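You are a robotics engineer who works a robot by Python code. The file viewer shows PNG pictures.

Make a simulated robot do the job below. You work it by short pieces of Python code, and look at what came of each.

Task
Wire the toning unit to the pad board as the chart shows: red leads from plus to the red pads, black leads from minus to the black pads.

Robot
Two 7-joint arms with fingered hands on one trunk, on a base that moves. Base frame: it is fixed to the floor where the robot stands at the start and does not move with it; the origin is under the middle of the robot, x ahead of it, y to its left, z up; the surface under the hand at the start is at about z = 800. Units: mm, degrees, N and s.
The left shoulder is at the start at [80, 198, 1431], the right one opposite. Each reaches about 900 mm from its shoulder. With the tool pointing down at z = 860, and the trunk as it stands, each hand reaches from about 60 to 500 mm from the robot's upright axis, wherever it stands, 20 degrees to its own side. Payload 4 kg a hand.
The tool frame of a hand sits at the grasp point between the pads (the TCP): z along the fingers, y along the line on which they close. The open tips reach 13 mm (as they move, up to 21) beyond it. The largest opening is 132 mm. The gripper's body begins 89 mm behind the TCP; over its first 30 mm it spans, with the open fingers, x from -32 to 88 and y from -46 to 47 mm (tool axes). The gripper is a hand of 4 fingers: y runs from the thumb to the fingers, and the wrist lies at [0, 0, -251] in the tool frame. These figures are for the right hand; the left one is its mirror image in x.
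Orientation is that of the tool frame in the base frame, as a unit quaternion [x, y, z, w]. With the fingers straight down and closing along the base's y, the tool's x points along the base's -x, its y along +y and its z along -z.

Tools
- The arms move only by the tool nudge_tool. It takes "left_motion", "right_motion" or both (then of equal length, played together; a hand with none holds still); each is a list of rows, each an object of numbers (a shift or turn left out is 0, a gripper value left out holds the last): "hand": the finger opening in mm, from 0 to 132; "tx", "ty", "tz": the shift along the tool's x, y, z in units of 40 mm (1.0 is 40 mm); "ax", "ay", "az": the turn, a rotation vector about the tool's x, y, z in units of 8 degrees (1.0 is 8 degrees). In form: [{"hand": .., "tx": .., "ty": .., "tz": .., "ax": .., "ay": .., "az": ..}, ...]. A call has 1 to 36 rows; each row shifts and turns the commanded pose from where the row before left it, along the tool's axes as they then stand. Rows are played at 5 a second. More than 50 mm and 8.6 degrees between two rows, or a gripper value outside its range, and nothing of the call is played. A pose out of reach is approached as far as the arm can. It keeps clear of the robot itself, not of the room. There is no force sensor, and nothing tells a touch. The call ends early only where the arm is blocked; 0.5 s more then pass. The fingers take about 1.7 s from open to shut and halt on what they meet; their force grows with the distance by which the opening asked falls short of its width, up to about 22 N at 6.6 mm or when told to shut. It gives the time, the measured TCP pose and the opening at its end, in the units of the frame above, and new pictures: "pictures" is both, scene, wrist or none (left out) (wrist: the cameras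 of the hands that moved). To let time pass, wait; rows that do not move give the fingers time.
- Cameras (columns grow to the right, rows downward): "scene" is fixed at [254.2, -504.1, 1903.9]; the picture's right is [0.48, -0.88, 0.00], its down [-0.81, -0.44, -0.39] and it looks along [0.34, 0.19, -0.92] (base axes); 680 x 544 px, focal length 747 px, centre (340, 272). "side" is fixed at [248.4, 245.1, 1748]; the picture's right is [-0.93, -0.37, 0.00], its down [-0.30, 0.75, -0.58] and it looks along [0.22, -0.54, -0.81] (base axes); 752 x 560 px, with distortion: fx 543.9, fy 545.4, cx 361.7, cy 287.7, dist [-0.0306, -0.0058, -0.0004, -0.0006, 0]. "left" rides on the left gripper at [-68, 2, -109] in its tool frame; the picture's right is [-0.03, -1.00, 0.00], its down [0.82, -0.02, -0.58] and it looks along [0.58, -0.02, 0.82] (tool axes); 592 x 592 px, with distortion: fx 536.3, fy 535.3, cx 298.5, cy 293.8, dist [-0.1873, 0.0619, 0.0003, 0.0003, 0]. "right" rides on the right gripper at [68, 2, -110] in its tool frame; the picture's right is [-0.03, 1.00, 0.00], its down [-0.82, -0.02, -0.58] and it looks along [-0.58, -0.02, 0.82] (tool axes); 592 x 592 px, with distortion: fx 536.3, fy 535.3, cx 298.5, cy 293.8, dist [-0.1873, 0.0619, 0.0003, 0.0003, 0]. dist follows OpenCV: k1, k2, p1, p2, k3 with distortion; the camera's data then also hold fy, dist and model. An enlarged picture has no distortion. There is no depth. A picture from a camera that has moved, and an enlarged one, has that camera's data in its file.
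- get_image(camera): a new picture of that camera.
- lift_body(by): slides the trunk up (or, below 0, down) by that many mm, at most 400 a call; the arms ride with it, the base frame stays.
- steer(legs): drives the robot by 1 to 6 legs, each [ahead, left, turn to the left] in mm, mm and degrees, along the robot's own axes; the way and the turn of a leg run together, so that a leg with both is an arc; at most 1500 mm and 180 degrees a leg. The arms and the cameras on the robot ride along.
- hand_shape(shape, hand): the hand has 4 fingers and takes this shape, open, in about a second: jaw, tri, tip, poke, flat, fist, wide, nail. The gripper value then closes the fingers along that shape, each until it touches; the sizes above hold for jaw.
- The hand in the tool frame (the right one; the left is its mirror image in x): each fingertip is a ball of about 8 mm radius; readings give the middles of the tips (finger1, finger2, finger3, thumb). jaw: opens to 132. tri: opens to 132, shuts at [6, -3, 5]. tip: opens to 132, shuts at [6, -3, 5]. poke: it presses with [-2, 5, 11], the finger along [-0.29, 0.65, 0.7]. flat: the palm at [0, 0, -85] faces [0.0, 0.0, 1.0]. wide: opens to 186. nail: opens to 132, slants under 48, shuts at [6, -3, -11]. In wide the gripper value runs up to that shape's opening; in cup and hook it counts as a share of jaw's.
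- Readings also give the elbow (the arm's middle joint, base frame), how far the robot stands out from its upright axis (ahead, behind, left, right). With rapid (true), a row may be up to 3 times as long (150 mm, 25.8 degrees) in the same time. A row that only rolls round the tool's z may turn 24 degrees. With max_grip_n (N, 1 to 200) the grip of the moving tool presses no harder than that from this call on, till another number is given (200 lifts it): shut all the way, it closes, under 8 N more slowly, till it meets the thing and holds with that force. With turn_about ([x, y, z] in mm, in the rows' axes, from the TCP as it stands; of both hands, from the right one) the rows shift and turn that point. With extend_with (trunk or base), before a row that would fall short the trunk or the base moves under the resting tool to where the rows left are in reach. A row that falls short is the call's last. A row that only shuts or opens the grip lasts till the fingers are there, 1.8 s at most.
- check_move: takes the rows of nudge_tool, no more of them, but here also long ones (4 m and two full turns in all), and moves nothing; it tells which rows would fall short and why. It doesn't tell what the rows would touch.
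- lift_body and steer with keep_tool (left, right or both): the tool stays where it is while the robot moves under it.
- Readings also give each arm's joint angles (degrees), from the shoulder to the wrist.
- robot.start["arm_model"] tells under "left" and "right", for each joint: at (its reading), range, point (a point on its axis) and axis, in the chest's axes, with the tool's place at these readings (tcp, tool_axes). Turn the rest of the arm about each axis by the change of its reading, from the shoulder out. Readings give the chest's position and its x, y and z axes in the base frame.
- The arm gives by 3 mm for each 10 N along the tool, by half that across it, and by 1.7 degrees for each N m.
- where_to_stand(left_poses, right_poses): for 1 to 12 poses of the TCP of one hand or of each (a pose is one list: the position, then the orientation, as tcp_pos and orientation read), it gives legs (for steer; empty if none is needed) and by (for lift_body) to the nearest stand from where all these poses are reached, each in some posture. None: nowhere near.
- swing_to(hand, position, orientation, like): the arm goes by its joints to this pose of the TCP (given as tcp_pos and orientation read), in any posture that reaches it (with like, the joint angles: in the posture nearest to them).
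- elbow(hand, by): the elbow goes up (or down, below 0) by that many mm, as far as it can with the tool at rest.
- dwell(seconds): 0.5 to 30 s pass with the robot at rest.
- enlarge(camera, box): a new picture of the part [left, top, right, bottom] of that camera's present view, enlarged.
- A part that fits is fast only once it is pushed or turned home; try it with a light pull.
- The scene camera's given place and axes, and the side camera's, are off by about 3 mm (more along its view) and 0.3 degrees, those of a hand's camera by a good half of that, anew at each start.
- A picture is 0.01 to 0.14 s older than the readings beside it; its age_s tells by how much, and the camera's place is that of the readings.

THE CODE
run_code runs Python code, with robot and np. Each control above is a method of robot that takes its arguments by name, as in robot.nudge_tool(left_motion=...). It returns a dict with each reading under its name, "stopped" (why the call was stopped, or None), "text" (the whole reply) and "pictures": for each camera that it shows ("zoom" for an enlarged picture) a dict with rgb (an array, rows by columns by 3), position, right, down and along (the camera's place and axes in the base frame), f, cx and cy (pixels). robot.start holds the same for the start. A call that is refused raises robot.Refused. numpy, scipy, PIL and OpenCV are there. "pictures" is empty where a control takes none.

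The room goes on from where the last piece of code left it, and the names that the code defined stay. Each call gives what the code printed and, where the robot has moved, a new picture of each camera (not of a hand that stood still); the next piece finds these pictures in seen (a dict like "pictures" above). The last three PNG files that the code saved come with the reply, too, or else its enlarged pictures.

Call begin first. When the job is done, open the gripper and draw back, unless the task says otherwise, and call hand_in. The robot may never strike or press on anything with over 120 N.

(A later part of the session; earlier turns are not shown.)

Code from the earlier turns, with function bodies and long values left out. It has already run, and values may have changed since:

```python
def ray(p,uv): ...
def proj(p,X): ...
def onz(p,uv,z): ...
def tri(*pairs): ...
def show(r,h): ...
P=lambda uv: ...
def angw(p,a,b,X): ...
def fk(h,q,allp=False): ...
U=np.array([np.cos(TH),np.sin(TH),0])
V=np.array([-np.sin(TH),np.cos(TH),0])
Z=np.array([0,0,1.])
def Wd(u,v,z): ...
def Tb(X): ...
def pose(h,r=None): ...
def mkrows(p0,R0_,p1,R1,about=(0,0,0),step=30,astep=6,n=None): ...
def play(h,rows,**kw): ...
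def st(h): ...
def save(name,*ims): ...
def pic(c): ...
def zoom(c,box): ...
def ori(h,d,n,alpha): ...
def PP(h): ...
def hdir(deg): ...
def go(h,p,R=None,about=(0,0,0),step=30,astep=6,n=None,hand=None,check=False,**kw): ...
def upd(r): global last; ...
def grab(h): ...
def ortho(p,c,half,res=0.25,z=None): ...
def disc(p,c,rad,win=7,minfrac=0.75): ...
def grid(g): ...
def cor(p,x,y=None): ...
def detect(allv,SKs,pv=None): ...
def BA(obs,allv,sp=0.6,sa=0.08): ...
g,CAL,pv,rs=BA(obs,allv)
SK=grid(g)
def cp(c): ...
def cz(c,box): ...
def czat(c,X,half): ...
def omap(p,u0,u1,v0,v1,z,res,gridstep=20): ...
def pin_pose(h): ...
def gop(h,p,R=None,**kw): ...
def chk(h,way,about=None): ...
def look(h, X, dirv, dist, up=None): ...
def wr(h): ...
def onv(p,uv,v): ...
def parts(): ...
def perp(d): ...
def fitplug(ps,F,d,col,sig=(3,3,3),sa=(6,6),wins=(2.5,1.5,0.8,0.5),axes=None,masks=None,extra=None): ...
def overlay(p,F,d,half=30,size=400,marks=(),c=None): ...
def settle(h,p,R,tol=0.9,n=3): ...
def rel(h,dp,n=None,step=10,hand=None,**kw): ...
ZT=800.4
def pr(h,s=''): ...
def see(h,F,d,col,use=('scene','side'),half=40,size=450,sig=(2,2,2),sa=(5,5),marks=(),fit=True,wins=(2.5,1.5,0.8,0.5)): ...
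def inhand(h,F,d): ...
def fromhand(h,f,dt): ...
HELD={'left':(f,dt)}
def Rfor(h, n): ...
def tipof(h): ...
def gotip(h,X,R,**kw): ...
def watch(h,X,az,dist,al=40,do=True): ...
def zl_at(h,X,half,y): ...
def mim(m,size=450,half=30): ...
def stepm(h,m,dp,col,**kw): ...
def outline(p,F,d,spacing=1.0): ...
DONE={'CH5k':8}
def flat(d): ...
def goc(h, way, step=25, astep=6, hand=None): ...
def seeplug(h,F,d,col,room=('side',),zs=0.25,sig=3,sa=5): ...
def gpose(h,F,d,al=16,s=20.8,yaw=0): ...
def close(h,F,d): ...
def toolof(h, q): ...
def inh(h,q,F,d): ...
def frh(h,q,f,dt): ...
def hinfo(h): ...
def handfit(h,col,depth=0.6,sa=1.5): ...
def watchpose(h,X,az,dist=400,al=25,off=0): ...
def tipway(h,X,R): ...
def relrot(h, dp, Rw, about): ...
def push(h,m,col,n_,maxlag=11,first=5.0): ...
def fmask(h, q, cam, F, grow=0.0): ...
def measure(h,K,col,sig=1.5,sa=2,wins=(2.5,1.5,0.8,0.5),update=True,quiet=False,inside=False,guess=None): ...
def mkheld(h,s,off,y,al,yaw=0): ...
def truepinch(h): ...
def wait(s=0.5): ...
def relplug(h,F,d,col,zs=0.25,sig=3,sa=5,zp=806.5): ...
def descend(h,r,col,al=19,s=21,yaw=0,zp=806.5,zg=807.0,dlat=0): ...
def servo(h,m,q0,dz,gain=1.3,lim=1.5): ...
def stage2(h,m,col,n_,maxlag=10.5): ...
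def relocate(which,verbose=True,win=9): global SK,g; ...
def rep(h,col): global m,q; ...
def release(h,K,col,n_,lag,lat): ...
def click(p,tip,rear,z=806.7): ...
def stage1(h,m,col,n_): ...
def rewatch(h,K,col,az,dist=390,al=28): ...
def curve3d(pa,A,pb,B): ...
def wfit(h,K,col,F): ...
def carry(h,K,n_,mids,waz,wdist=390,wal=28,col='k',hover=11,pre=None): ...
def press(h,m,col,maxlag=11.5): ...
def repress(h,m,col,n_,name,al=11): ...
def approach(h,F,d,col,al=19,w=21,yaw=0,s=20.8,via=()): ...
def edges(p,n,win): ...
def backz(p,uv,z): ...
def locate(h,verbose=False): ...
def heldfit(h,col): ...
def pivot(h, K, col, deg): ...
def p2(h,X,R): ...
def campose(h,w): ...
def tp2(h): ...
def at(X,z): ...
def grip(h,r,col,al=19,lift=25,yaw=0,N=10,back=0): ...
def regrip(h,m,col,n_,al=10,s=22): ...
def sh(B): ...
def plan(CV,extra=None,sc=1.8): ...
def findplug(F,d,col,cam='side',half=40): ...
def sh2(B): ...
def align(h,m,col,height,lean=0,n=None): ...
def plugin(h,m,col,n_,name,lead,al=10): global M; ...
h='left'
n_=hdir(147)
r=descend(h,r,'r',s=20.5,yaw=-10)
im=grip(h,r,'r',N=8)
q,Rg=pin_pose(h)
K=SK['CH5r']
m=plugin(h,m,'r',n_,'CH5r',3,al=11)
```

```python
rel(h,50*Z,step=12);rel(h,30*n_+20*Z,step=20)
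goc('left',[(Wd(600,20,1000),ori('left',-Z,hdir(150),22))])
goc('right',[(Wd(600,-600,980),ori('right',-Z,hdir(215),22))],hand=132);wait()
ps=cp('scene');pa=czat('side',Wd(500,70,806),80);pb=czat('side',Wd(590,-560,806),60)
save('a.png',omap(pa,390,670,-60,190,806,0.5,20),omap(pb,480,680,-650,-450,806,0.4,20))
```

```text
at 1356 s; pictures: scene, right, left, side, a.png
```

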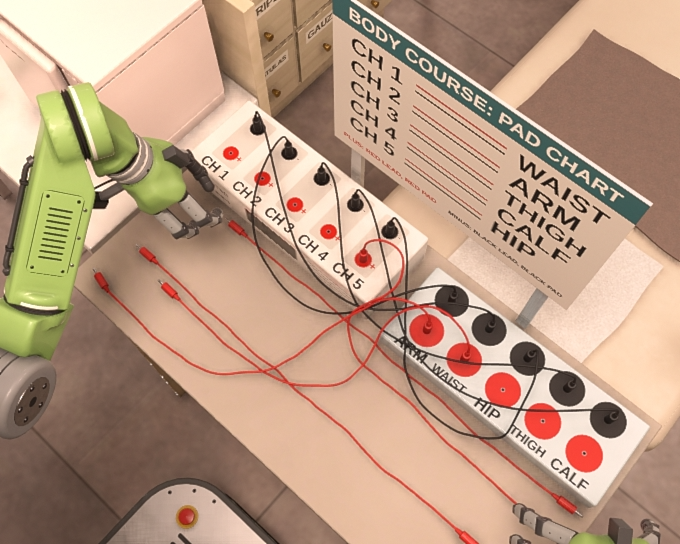

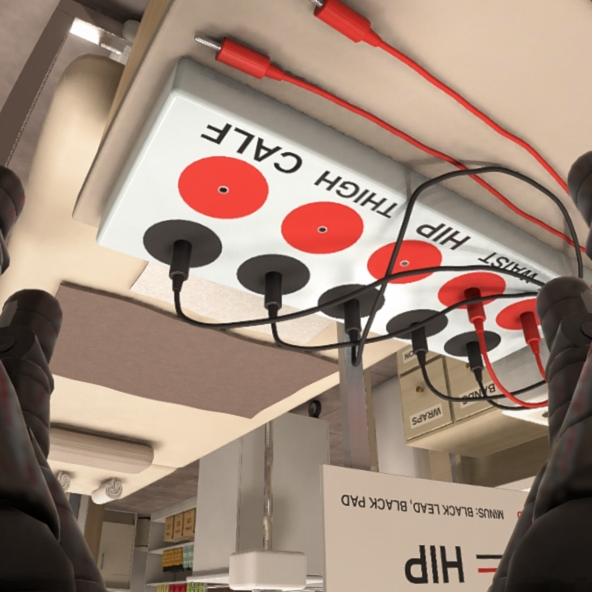

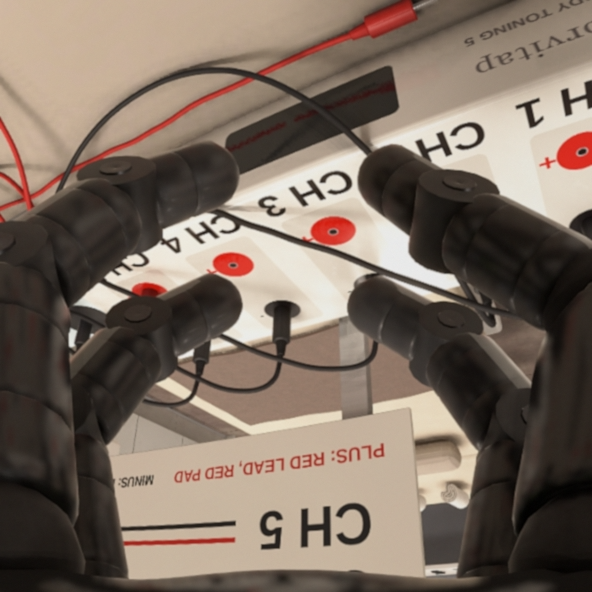

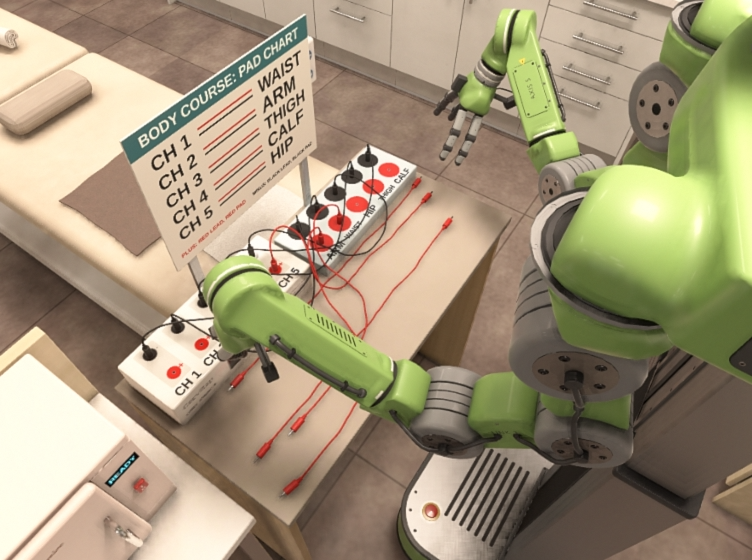

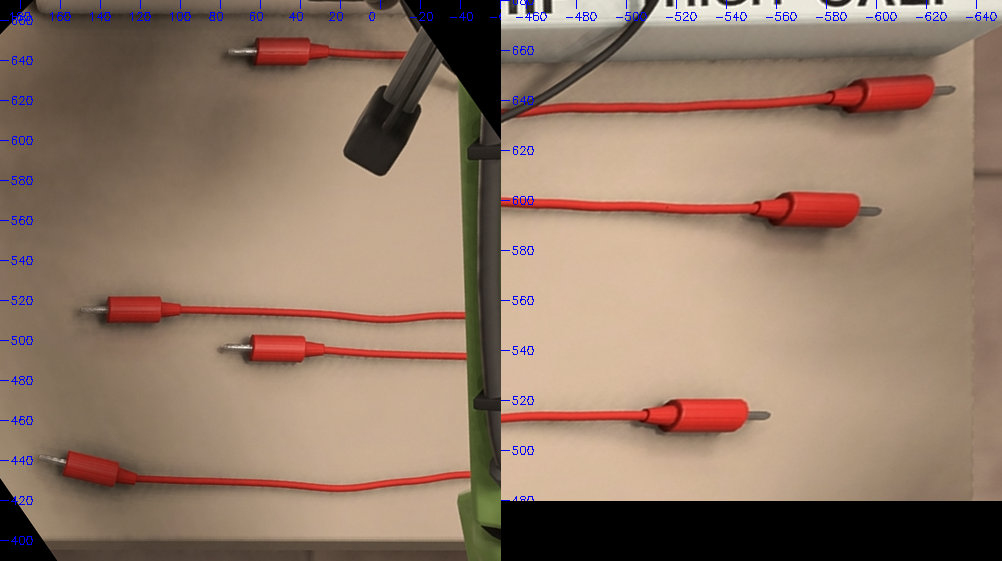

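```python
h='right';n_=hdir(212)
F,d,im=findplug(Wd(596,-589,806.7),-V,'r')
r=approach(h,F,d,'r',yaw=10,via=[(Wd(600,-590,965),ori(h,-Z,hdir(245),5))])
r=descend(h,r,'r',s=20.5,yaw=10);im=grip(h,r,'r',N=8)
K=SK['HIPr']
q,Rg=pin_pose(h)
goc(h,[(q+45*Z-20*flat(Rg@HELD[h][1])-5*U,Rg),(Wd(610,-520,925),Rfor(h,hdir(250))),(Wd(650,-480,945),Rfor(h,hdir(225))),tipway(h,K+68*Z+30*n_,Rfor(h,n_))],step=20,astep=5)
goc('left',[(Wd(540,-200,1000),ori('left',-Z,hdir(150),24)),watchpose('left',K+15*Z,152,400,al=25)],hand=132);wait()
save('a.png',im,czat('left',K+15*Z,100),cp('right'))
```

```text
found [ 595.7 -587.4  806.7] az -92.0 [(130, 133)]
  plug [ 595.  -584.7  806.7] az -91.8 s 17.4 lat 0.9 h 42.7 [(131, 141)]
  plug [ 596.2 -584.4  806.5] az -91.8 s 19.6 lat 0.5 h 15.2 [(133, 138)]
  plug [ 595.5 -585.4  806.6] az -91.8 s 22.5 lat -1.1 h 7.7 [(132, 137)]
  held s 20.6 off -4.4 y 2.2 alpha 20.0 yaw 5.3 [(29, 137)] [[-18.0, 11.6, 5.0], [-17.3, -12.7, 4.9]]
at 1383 s; pictures: scene, right, left, side, a.png
```

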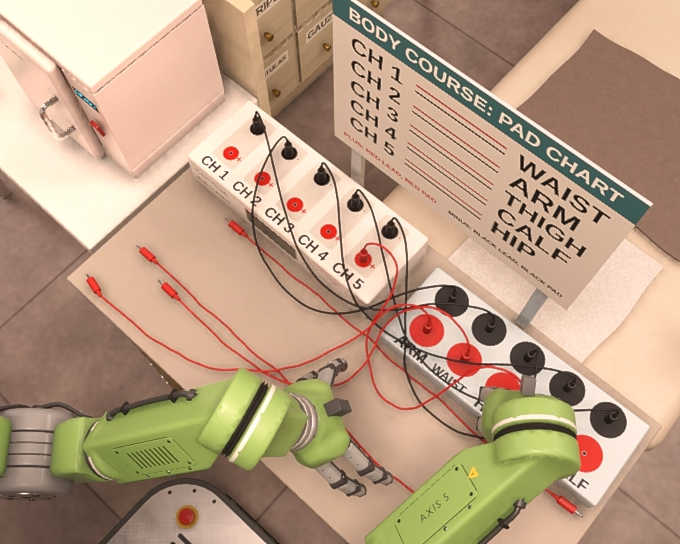

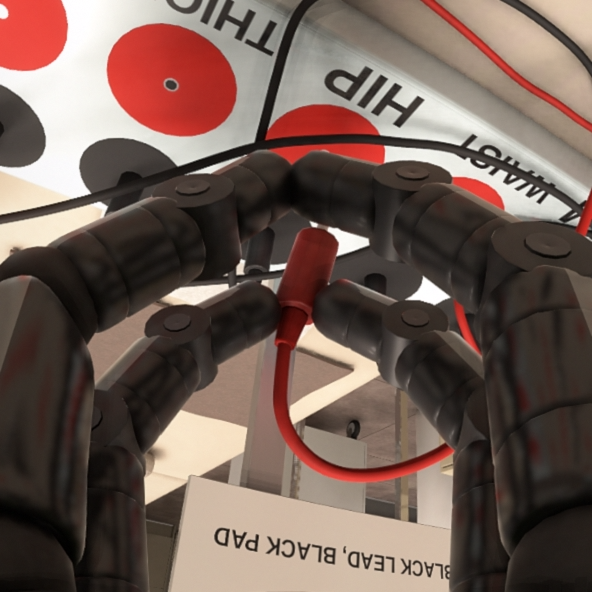

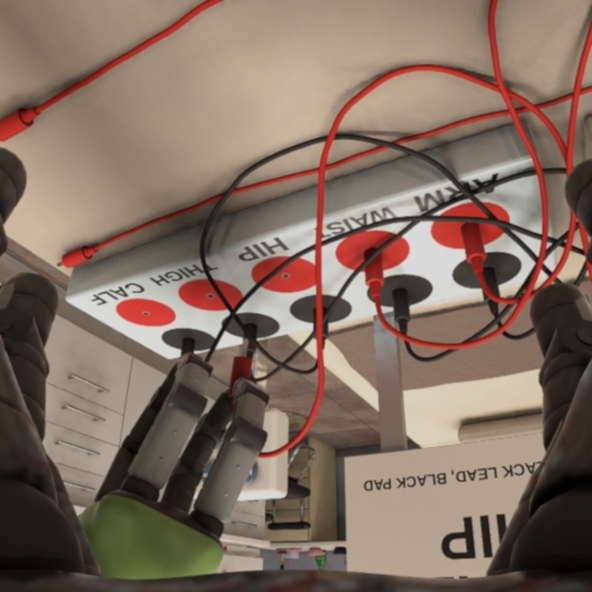

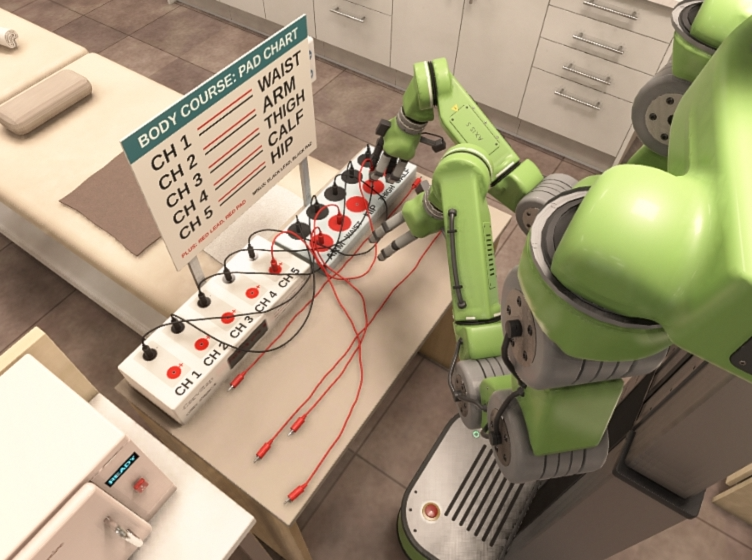

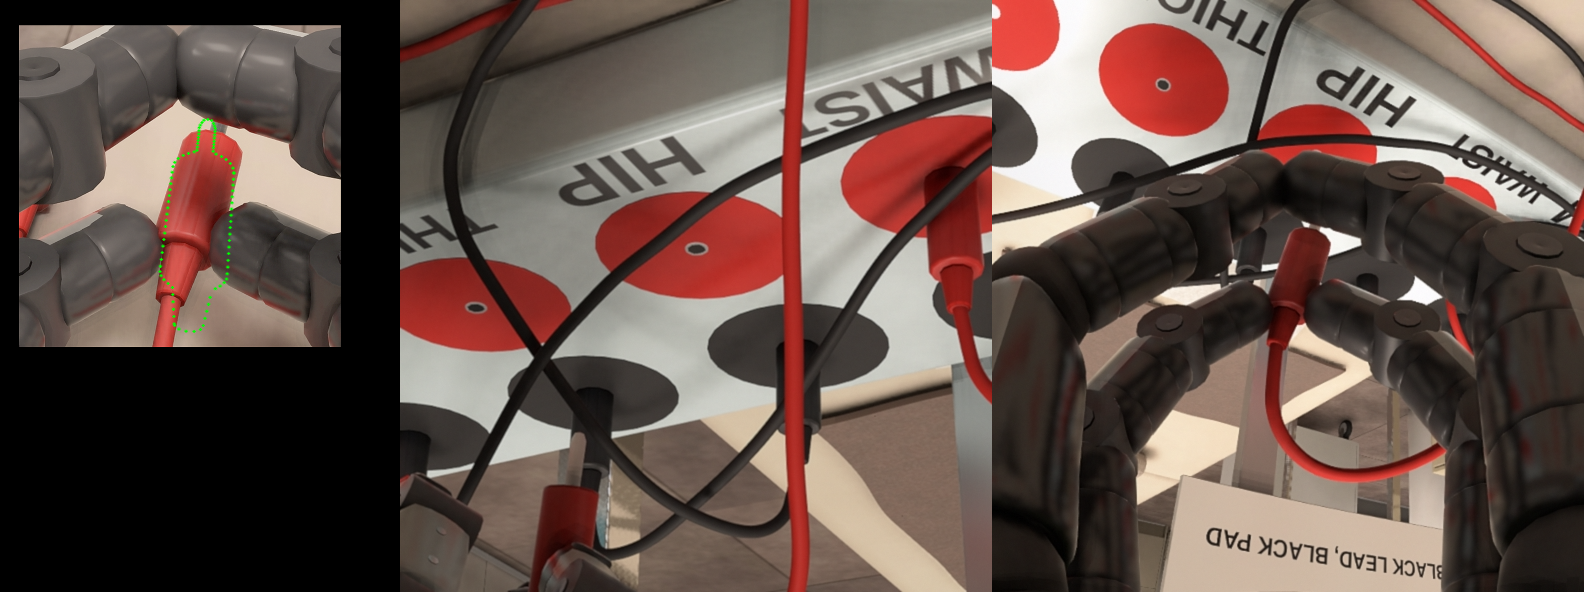

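```python
HELD[h]=mkheld(h,25,-2.5,5,20,15);im=heldfit(h,'r')
F10,d10,im1=findplug(Wd(421,158,806.7),hdir(88),'r')
wait(2)
F10,d10,im2=findplug(F10,d10,'r')
save('a.png',im,im1,im2)
```

```text
held s 24.8 off -2.7 y 4.9 alpha 22.1 yaw 15.7 [(101, 136)] [[-18.0, 11.6, 5.0], [-17.9, -12.1, 6.0]]
  found [425.5 160.4 806.6] az 76.9 [(112, 149)]
  found [425.6 160.4 806.5] az 76.8 [(130, 150)]
at 1385 s; pictures: scene, side, a.png
```

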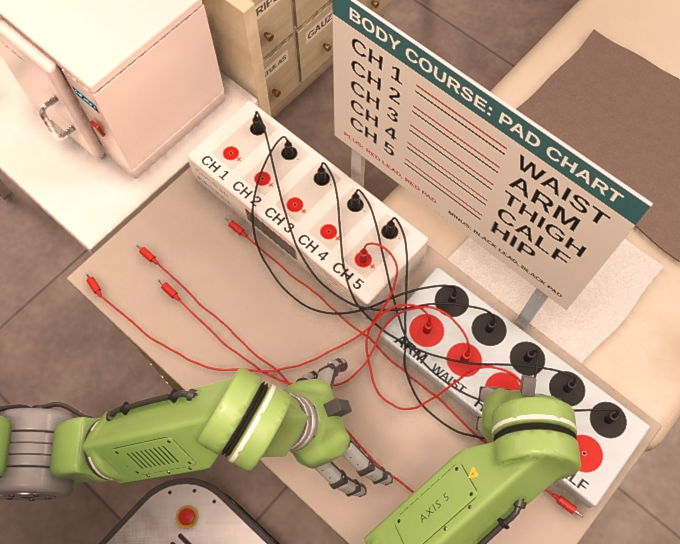

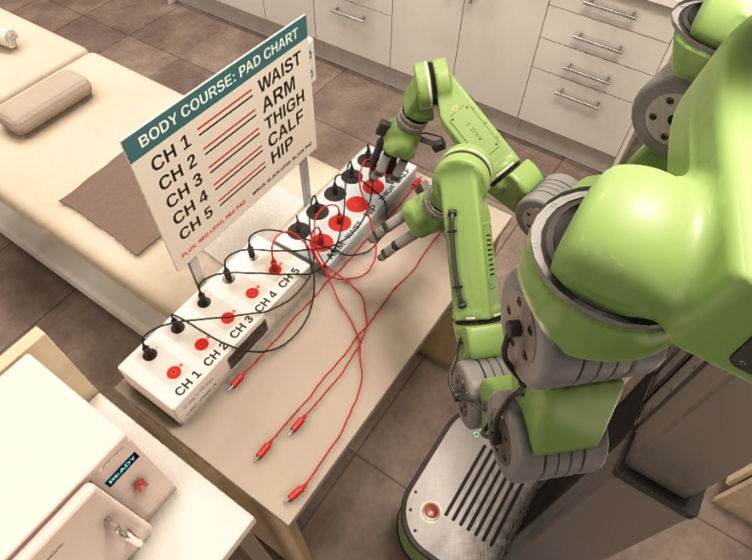

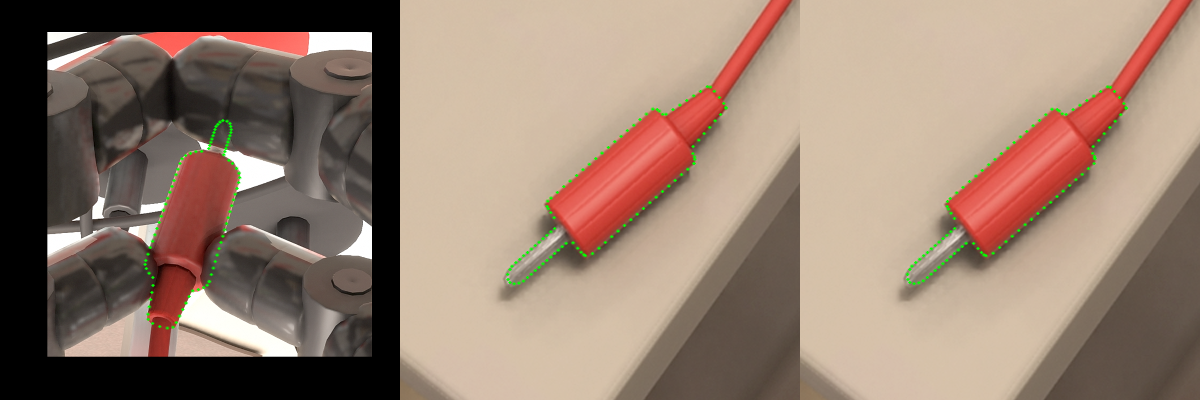

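```python
relocate('board');K=SK['HIPr']
goc(h,[tipway(h,K+62*Z+3*hdir(30),Rfor(h,n_)),tipway(h,K+25*Z+2*hdir(30),Rfor(h,n_)),tipway(h,K+13*Z,Rfor(h,n_))],step=10,astep=3);wait()
m=measure(h,K,'r',sig=2,wins=(3.5,2.5,1.5,0.8,0.5))
F10,d10,im2=findplug(F10,d10,'r')
save('a.png',mim(m,400,30))
```

```text
board moved [0.0, -0.02, 0.01] n 28 rms 0.02
  tip [-1.   1.3 12.3] tilt [-1.1  3.6] [(91, 139), (60, 144)] discs 4 8 | byhand [-1.   1.3 12.3] s 25.4 off -2.5 y 6.3 alpha 21.5 yaw 19.0
  found [423.  161.  806.4] az 76.8 [(128, 150)]
at 1389 s; pictures: scene, right, side, a.png
```

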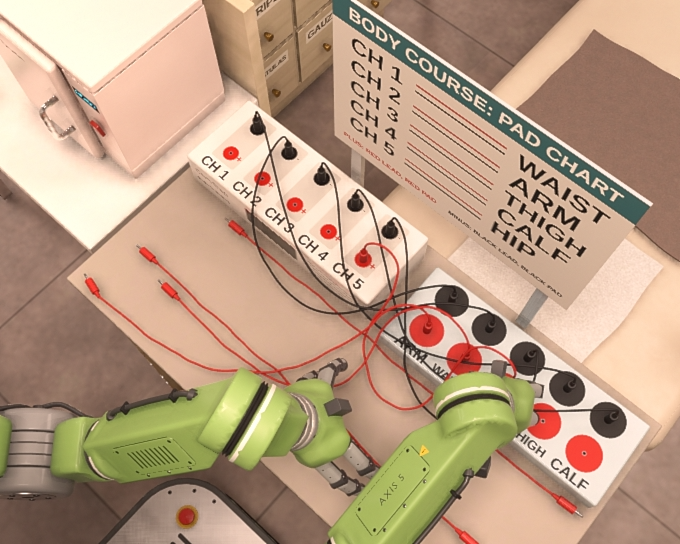

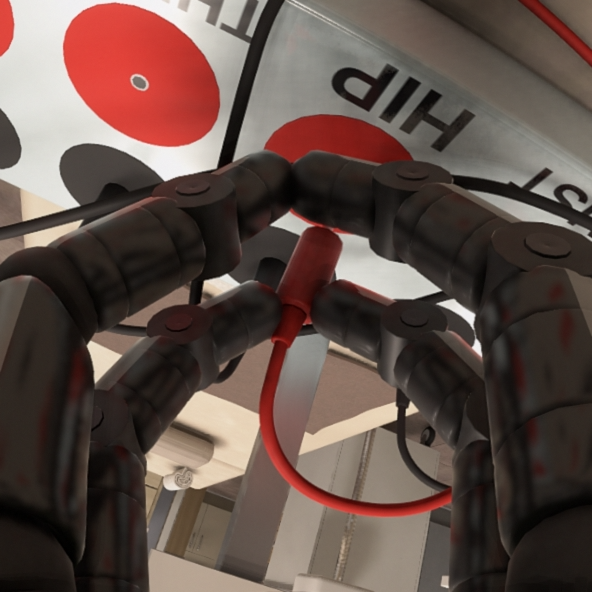

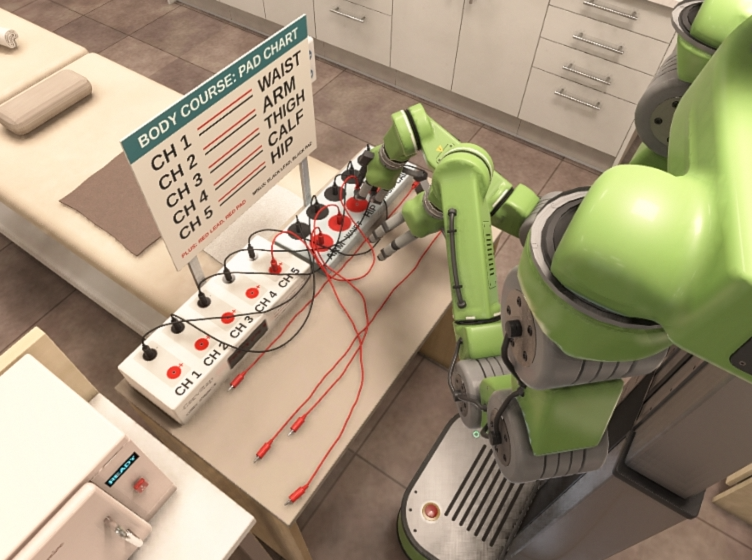

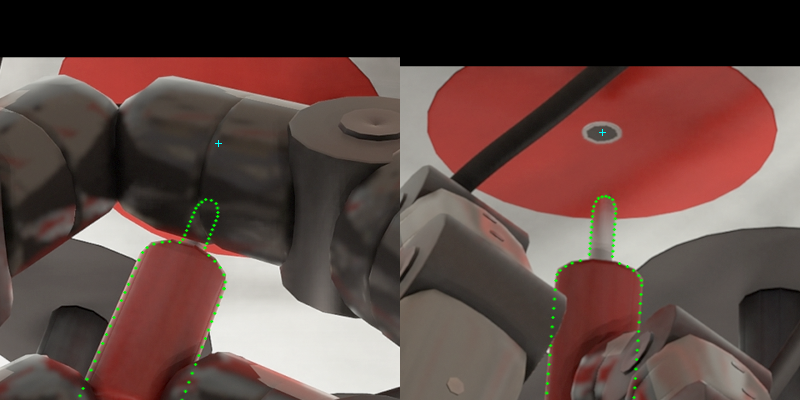

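```python
for i in range(5):
    m=align(h,m,'r',2.2)
    if np.linalg.norm(m['e'][:2])<(0.7 if i<2 else 0.95) and m['e'][2]<3.8:break
im=mim(m,350,25)
try:
    m=stage1(h,m,'r',n_)
finally:
    F10,d10,im2=findplug(F10,d10,'r')
    save('a.png',im,mim(m,350,25))
```

```text
tip [ 0.2 -0.1  1.5] tilt [-1.5 -1. ] [(100, 139), (44, 142)] discs 4 8 | byhand [ 0.2 -0.1  1.5] s 26.6 off -3.2 y 6.2 alpha 23.5 yaw 18.6
  s1 depth -2.5 lag 0.5 [-1.2  0. ];  s1 depth -4.8 lag 1.2 [ 0.1 -0.2];  s1 depth -7.1 lag 1.9 [ 1.3 -0.8];  s1 depth -8.1 lag 2.9 [ 0.5 -0.6];
  tip [-0.1 -0.  -7.5] tilt [-1.6 -0.8] [(62, 107), (16, 108)] discs 5 7 | byhand [ 0.7 -0.5 -8.2] s 26.6 off -3.2 y 6.2 alpha 23.5 yaw 18.6
  found [423.  161.  806.3] az 76.7 [(130, 150)]
at 1396 s; pictures: scene, right, side, a.png
```

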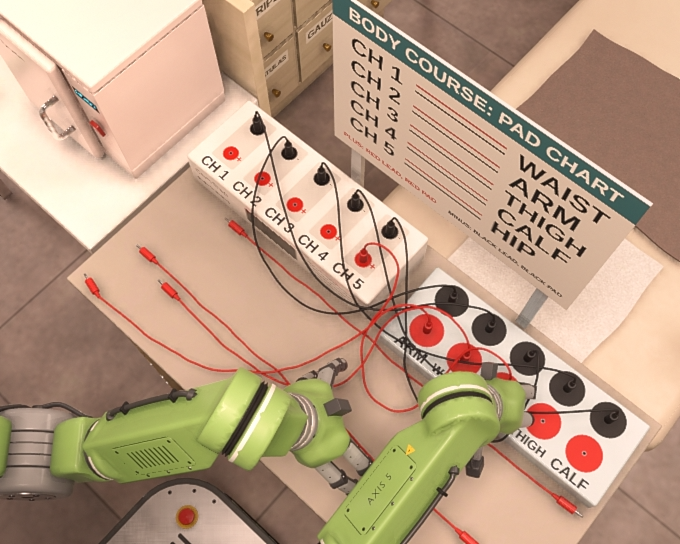

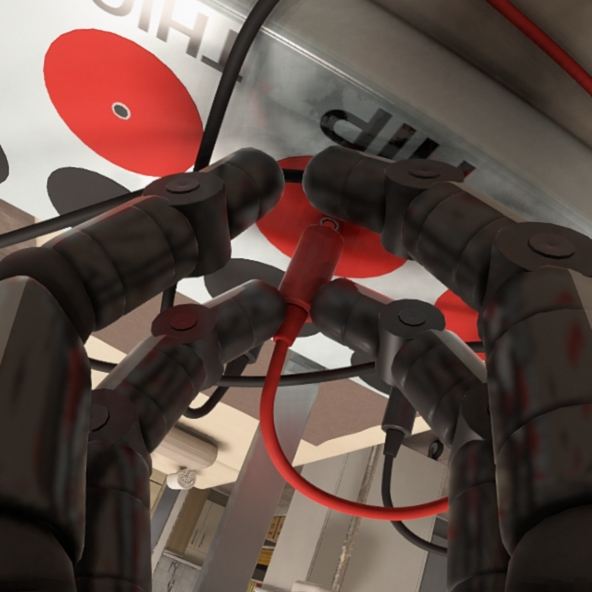

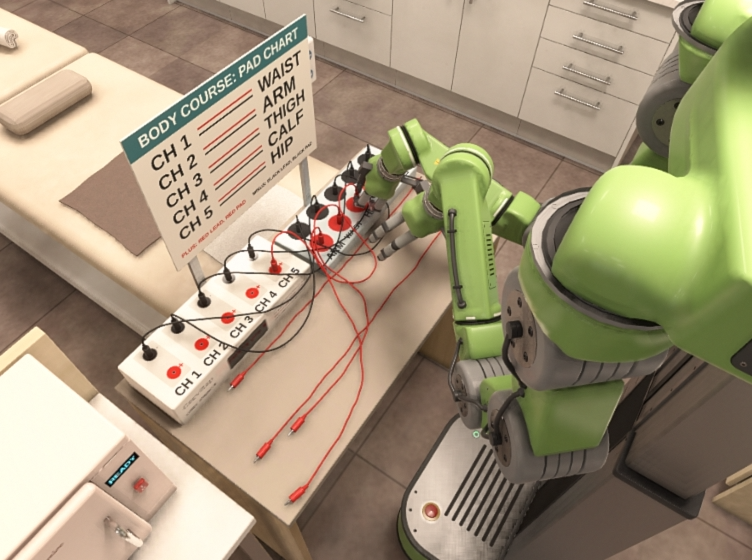

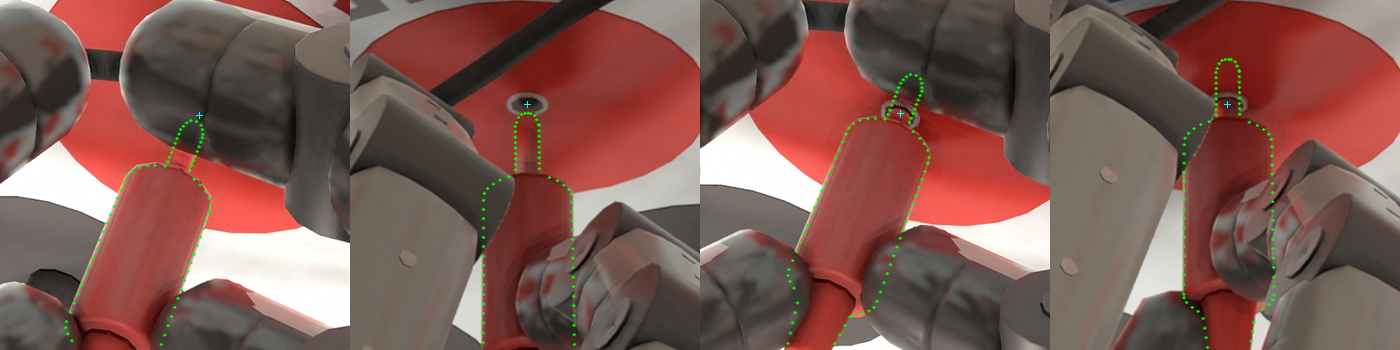

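```python
m=regrip(h,m,'r',n_,10)
F10,d10,im2=findplug(F10,d10,'r')
if Tb(F10)[0]>414:
    m=press(h,m,'r');m=release(h,K,'r',n_,m['lag'],m['lat']);relocate('board');DONE['HIPr']=(3,round(float(m['e'][2]),1))
    F10,d10,im2=findplug(F10,d10,'r')
save('a.png',mim(m,350,30),im2)
```

```text
regrip: tilt free [ 0.5 -1.2] gripped [0.8 0.5] now [0.8 0.5] depth -7.4 [(33, 100), (55, 108)]
  found [423.  161.1 806.2] az 76.7 [(132, 150)]
  lag/hand/depth/tilt 2.5/-7.9/-7.4/1.7 4.9/-8.5/-7.6/0.4 6.1/-9.4/-8.1/1.2 6.3/-10.7/-8.9/2.0 5.7/-12.9/-11.4/2.0 5.9/-14.7/-13.0/1.0 7.5/-15.1/-13.0/0.2 8.8/-15.4/-13.0/0.1 10.2/-15.7/-13.0/0.1
  tip [ -0.1   0.  -13.4] tilt [-0.2  0.3] [(56, 100), (26, 102)] discs 6 7 | byhand [-19.  -12.3  -3.1] s 22.0 off -0.0 y 0.0 alpha 10.0 yaw 0.0
  board moved [0.0, 0.01, 0.0] n 23 rms 0.02
  found [423.1 161.  806.1] az 76.7 [(130, 150)]
at 1418 s; pictures: scene, right, side, a.png
```

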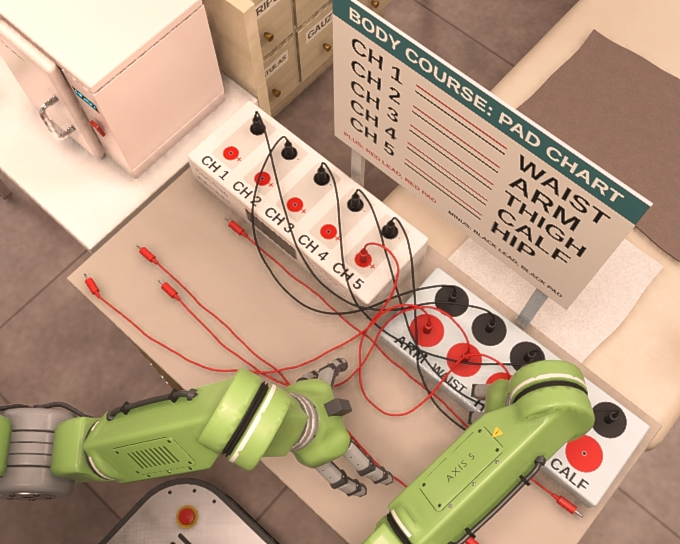

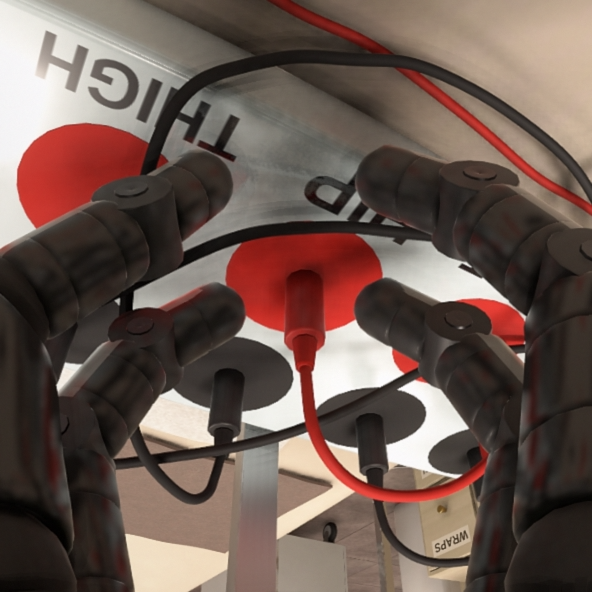

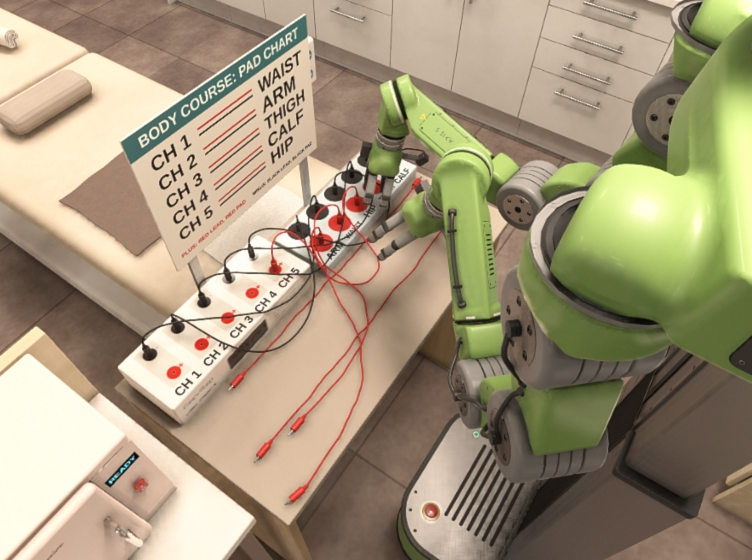

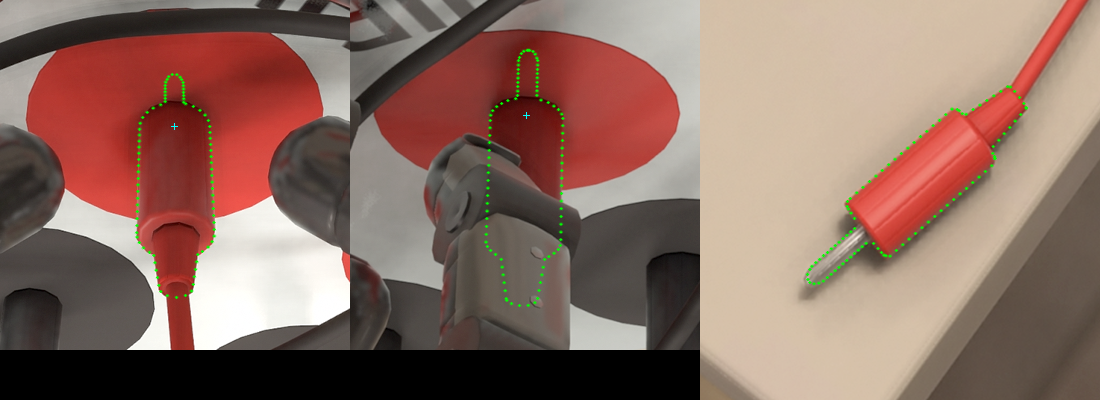

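```python
rel(h,50*Z,step=12);rel(h,30*n_+20*Z,step=20)
goc('right',[(Wd(600,-600,980),ori('right',-Z,hdir(215),22))],hand=132)
h='left'
F,d,im=findplug(Wd(644.5,63,806.7),V,'r')
Rk=ori(h,-Z,hdir(180),3)
C=F-13*d
goc('left',[(Wd(560,-200,1000),ori('left',-Z,hdir(150),20)),(Wd(610,20,975),ori('left',-Z,hdir(175),8)),(Wd(640,Tb(C)[1]+5,930),Rk)],hand=26);wait()
F10,d10,im2=findplug(F10,d10,'r')
save('a.png',im,cp(h));wr(h)
```

```text
found [644.1  62.5 806.6] az 90.1 [(115, 144)]
  found [423.1 161.  806. ] az 76.7 [(132, 150)]
left J3 [ 172.1  -29.6 1176.3] J4 [ 319.5   -1.5 1092.7] wrist [ 606.5   53.4 1187.4] ax5 [-0.89, -0.17, -0.42] ax6 [-0.83, 0.32, 0.45]
at 1427 s; pictures: scene, right, left, side, a.png
```

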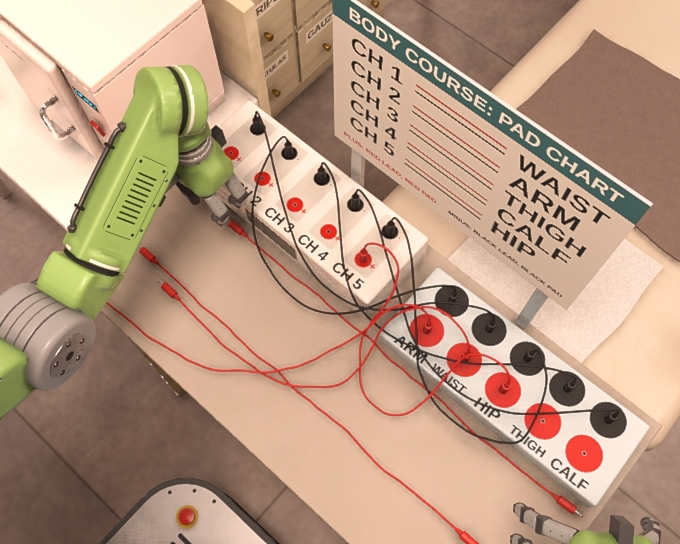

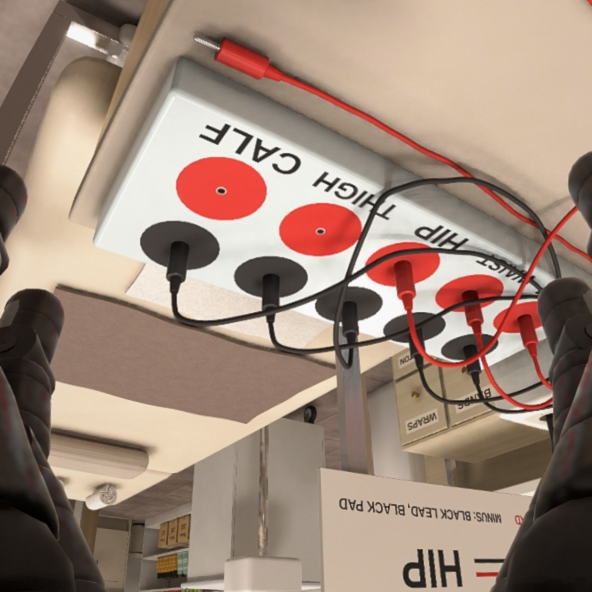

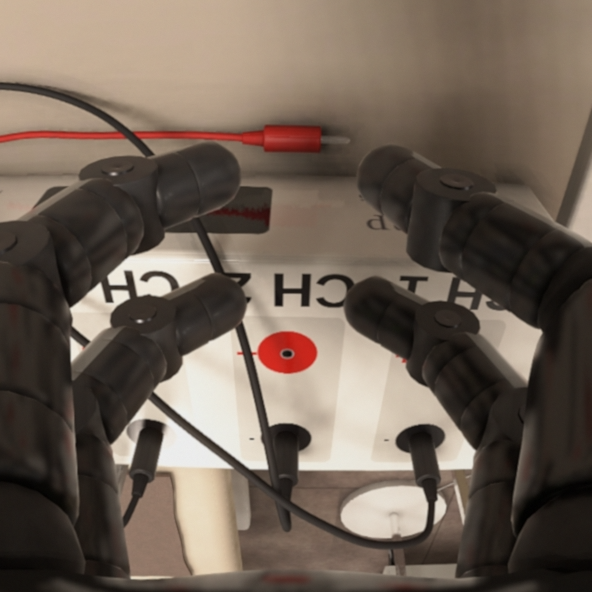

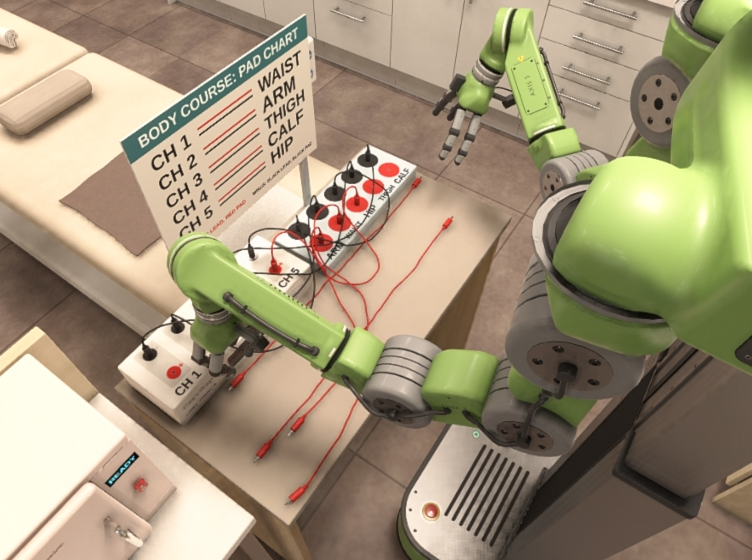

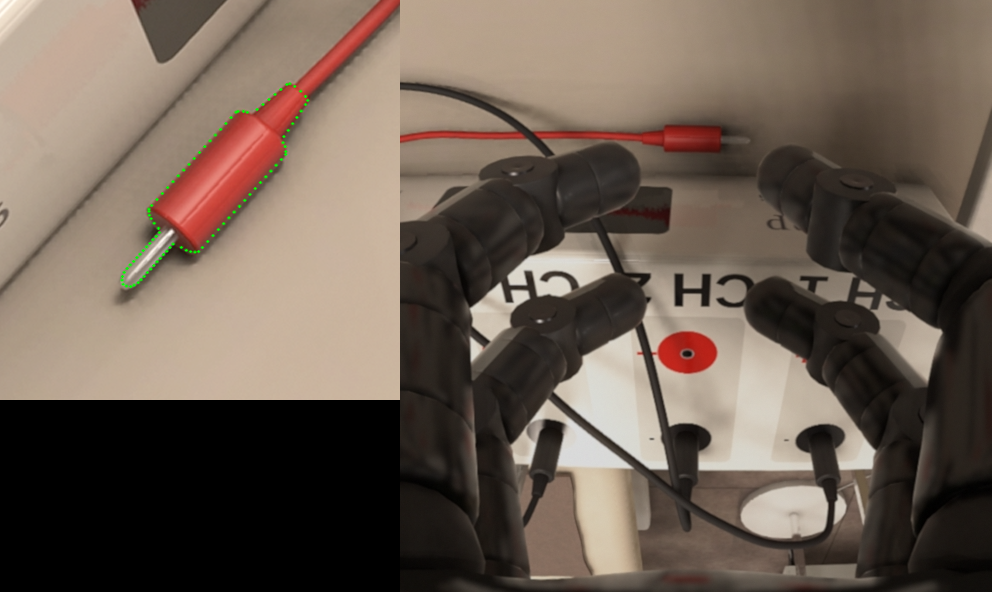

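```python
y,u_=locate(h);pc=cor(pic(h),CAL[h],y)
print(u_,Tb(onz(pc,(290,177),ZT)),Tb(onz(pc,(300,261),875.5)),Tb(onz(pc,(292,139),806.6)),Tb(truepinch(h)),Tb(pin_pose(h)[0]))
off=truepinch(h)-pin_pose(h)[0]
goc(h,[(Wd(646,50,880)-off,Rk),(Wd(649,50,838)-off,Rk)],step=10);wait()
save('a.png',cp(h),czat('scene',Wd(650,50,830),70));print(Tb(pin_pose(h)[0]+off))
```

```text
['CH1k', 'CH2r', 'CH2k', 'CH3k'] [667.   49.3 800.4] [665.5  53.9 875.5] [644.4  49.9 806.6] [640.9  52.2 931.6] [640.2  51.8 929.8]
[648.3  51.3 839.2]
at 1430 s; pictures: scene, left, side, a.png
```

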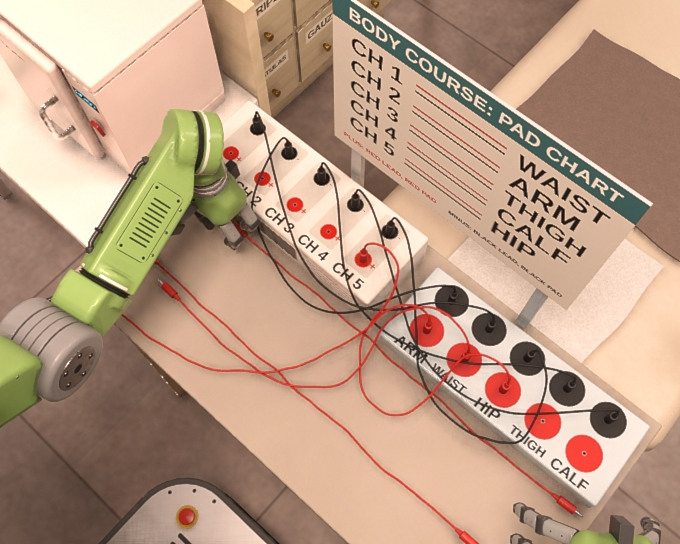

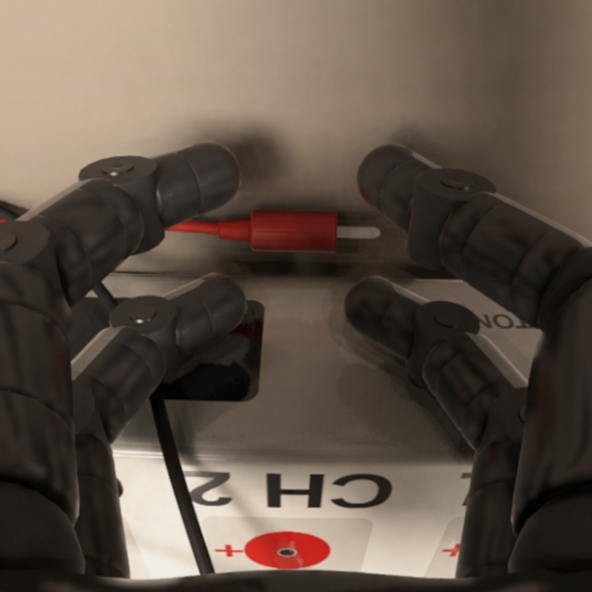

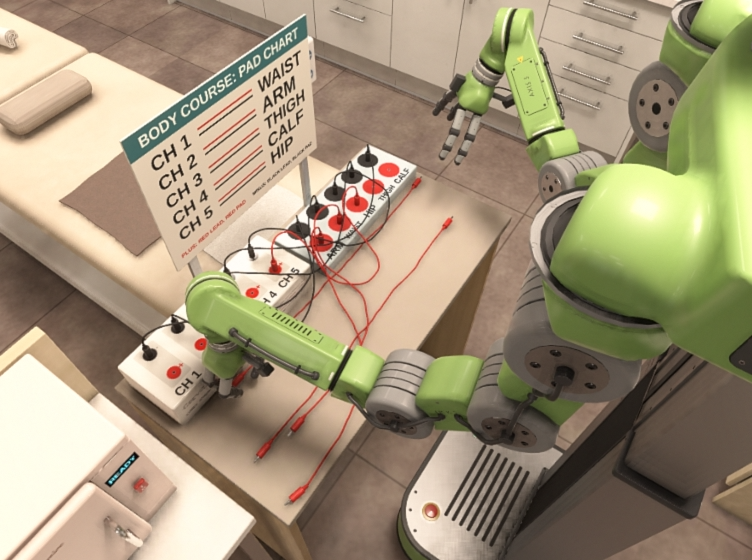

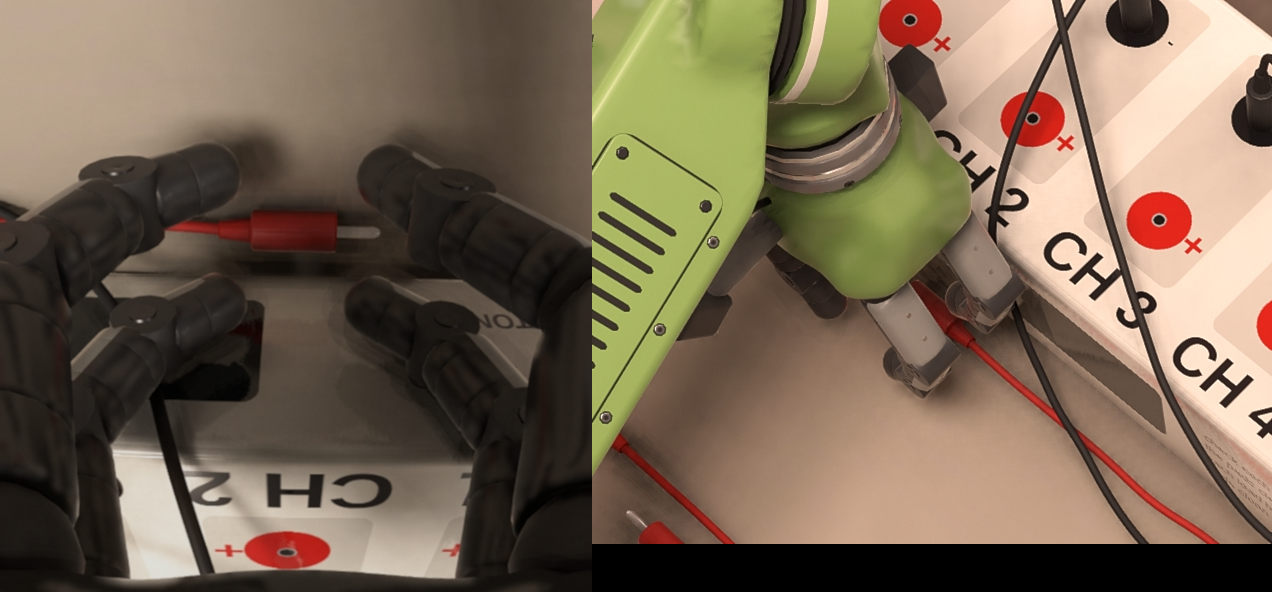

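```python
rel(h,Wd(652,50,822)-off-pin_pose(h)[0],step=5);wait();print(Tb(pin_pose(h)[0]+off))
rel(h,Wd(652,50,811.5)-off-pin_pose(h)[0],step=3);wait();print(Tb(pin_pose(h)[0]+off));im0=cp(h)
rel(h,-15*U,step=4);wait();im1=cp(h);print(Tb(pin_pose(h)[0]+off))
save('a.png',im0,im1)
```

```text
[652.2  48.5 823. ]
[652.3  50.4 813.3]
[638.7  50.2 813.8]
at 1436 s; pictures: scene, left, side, a.png
```

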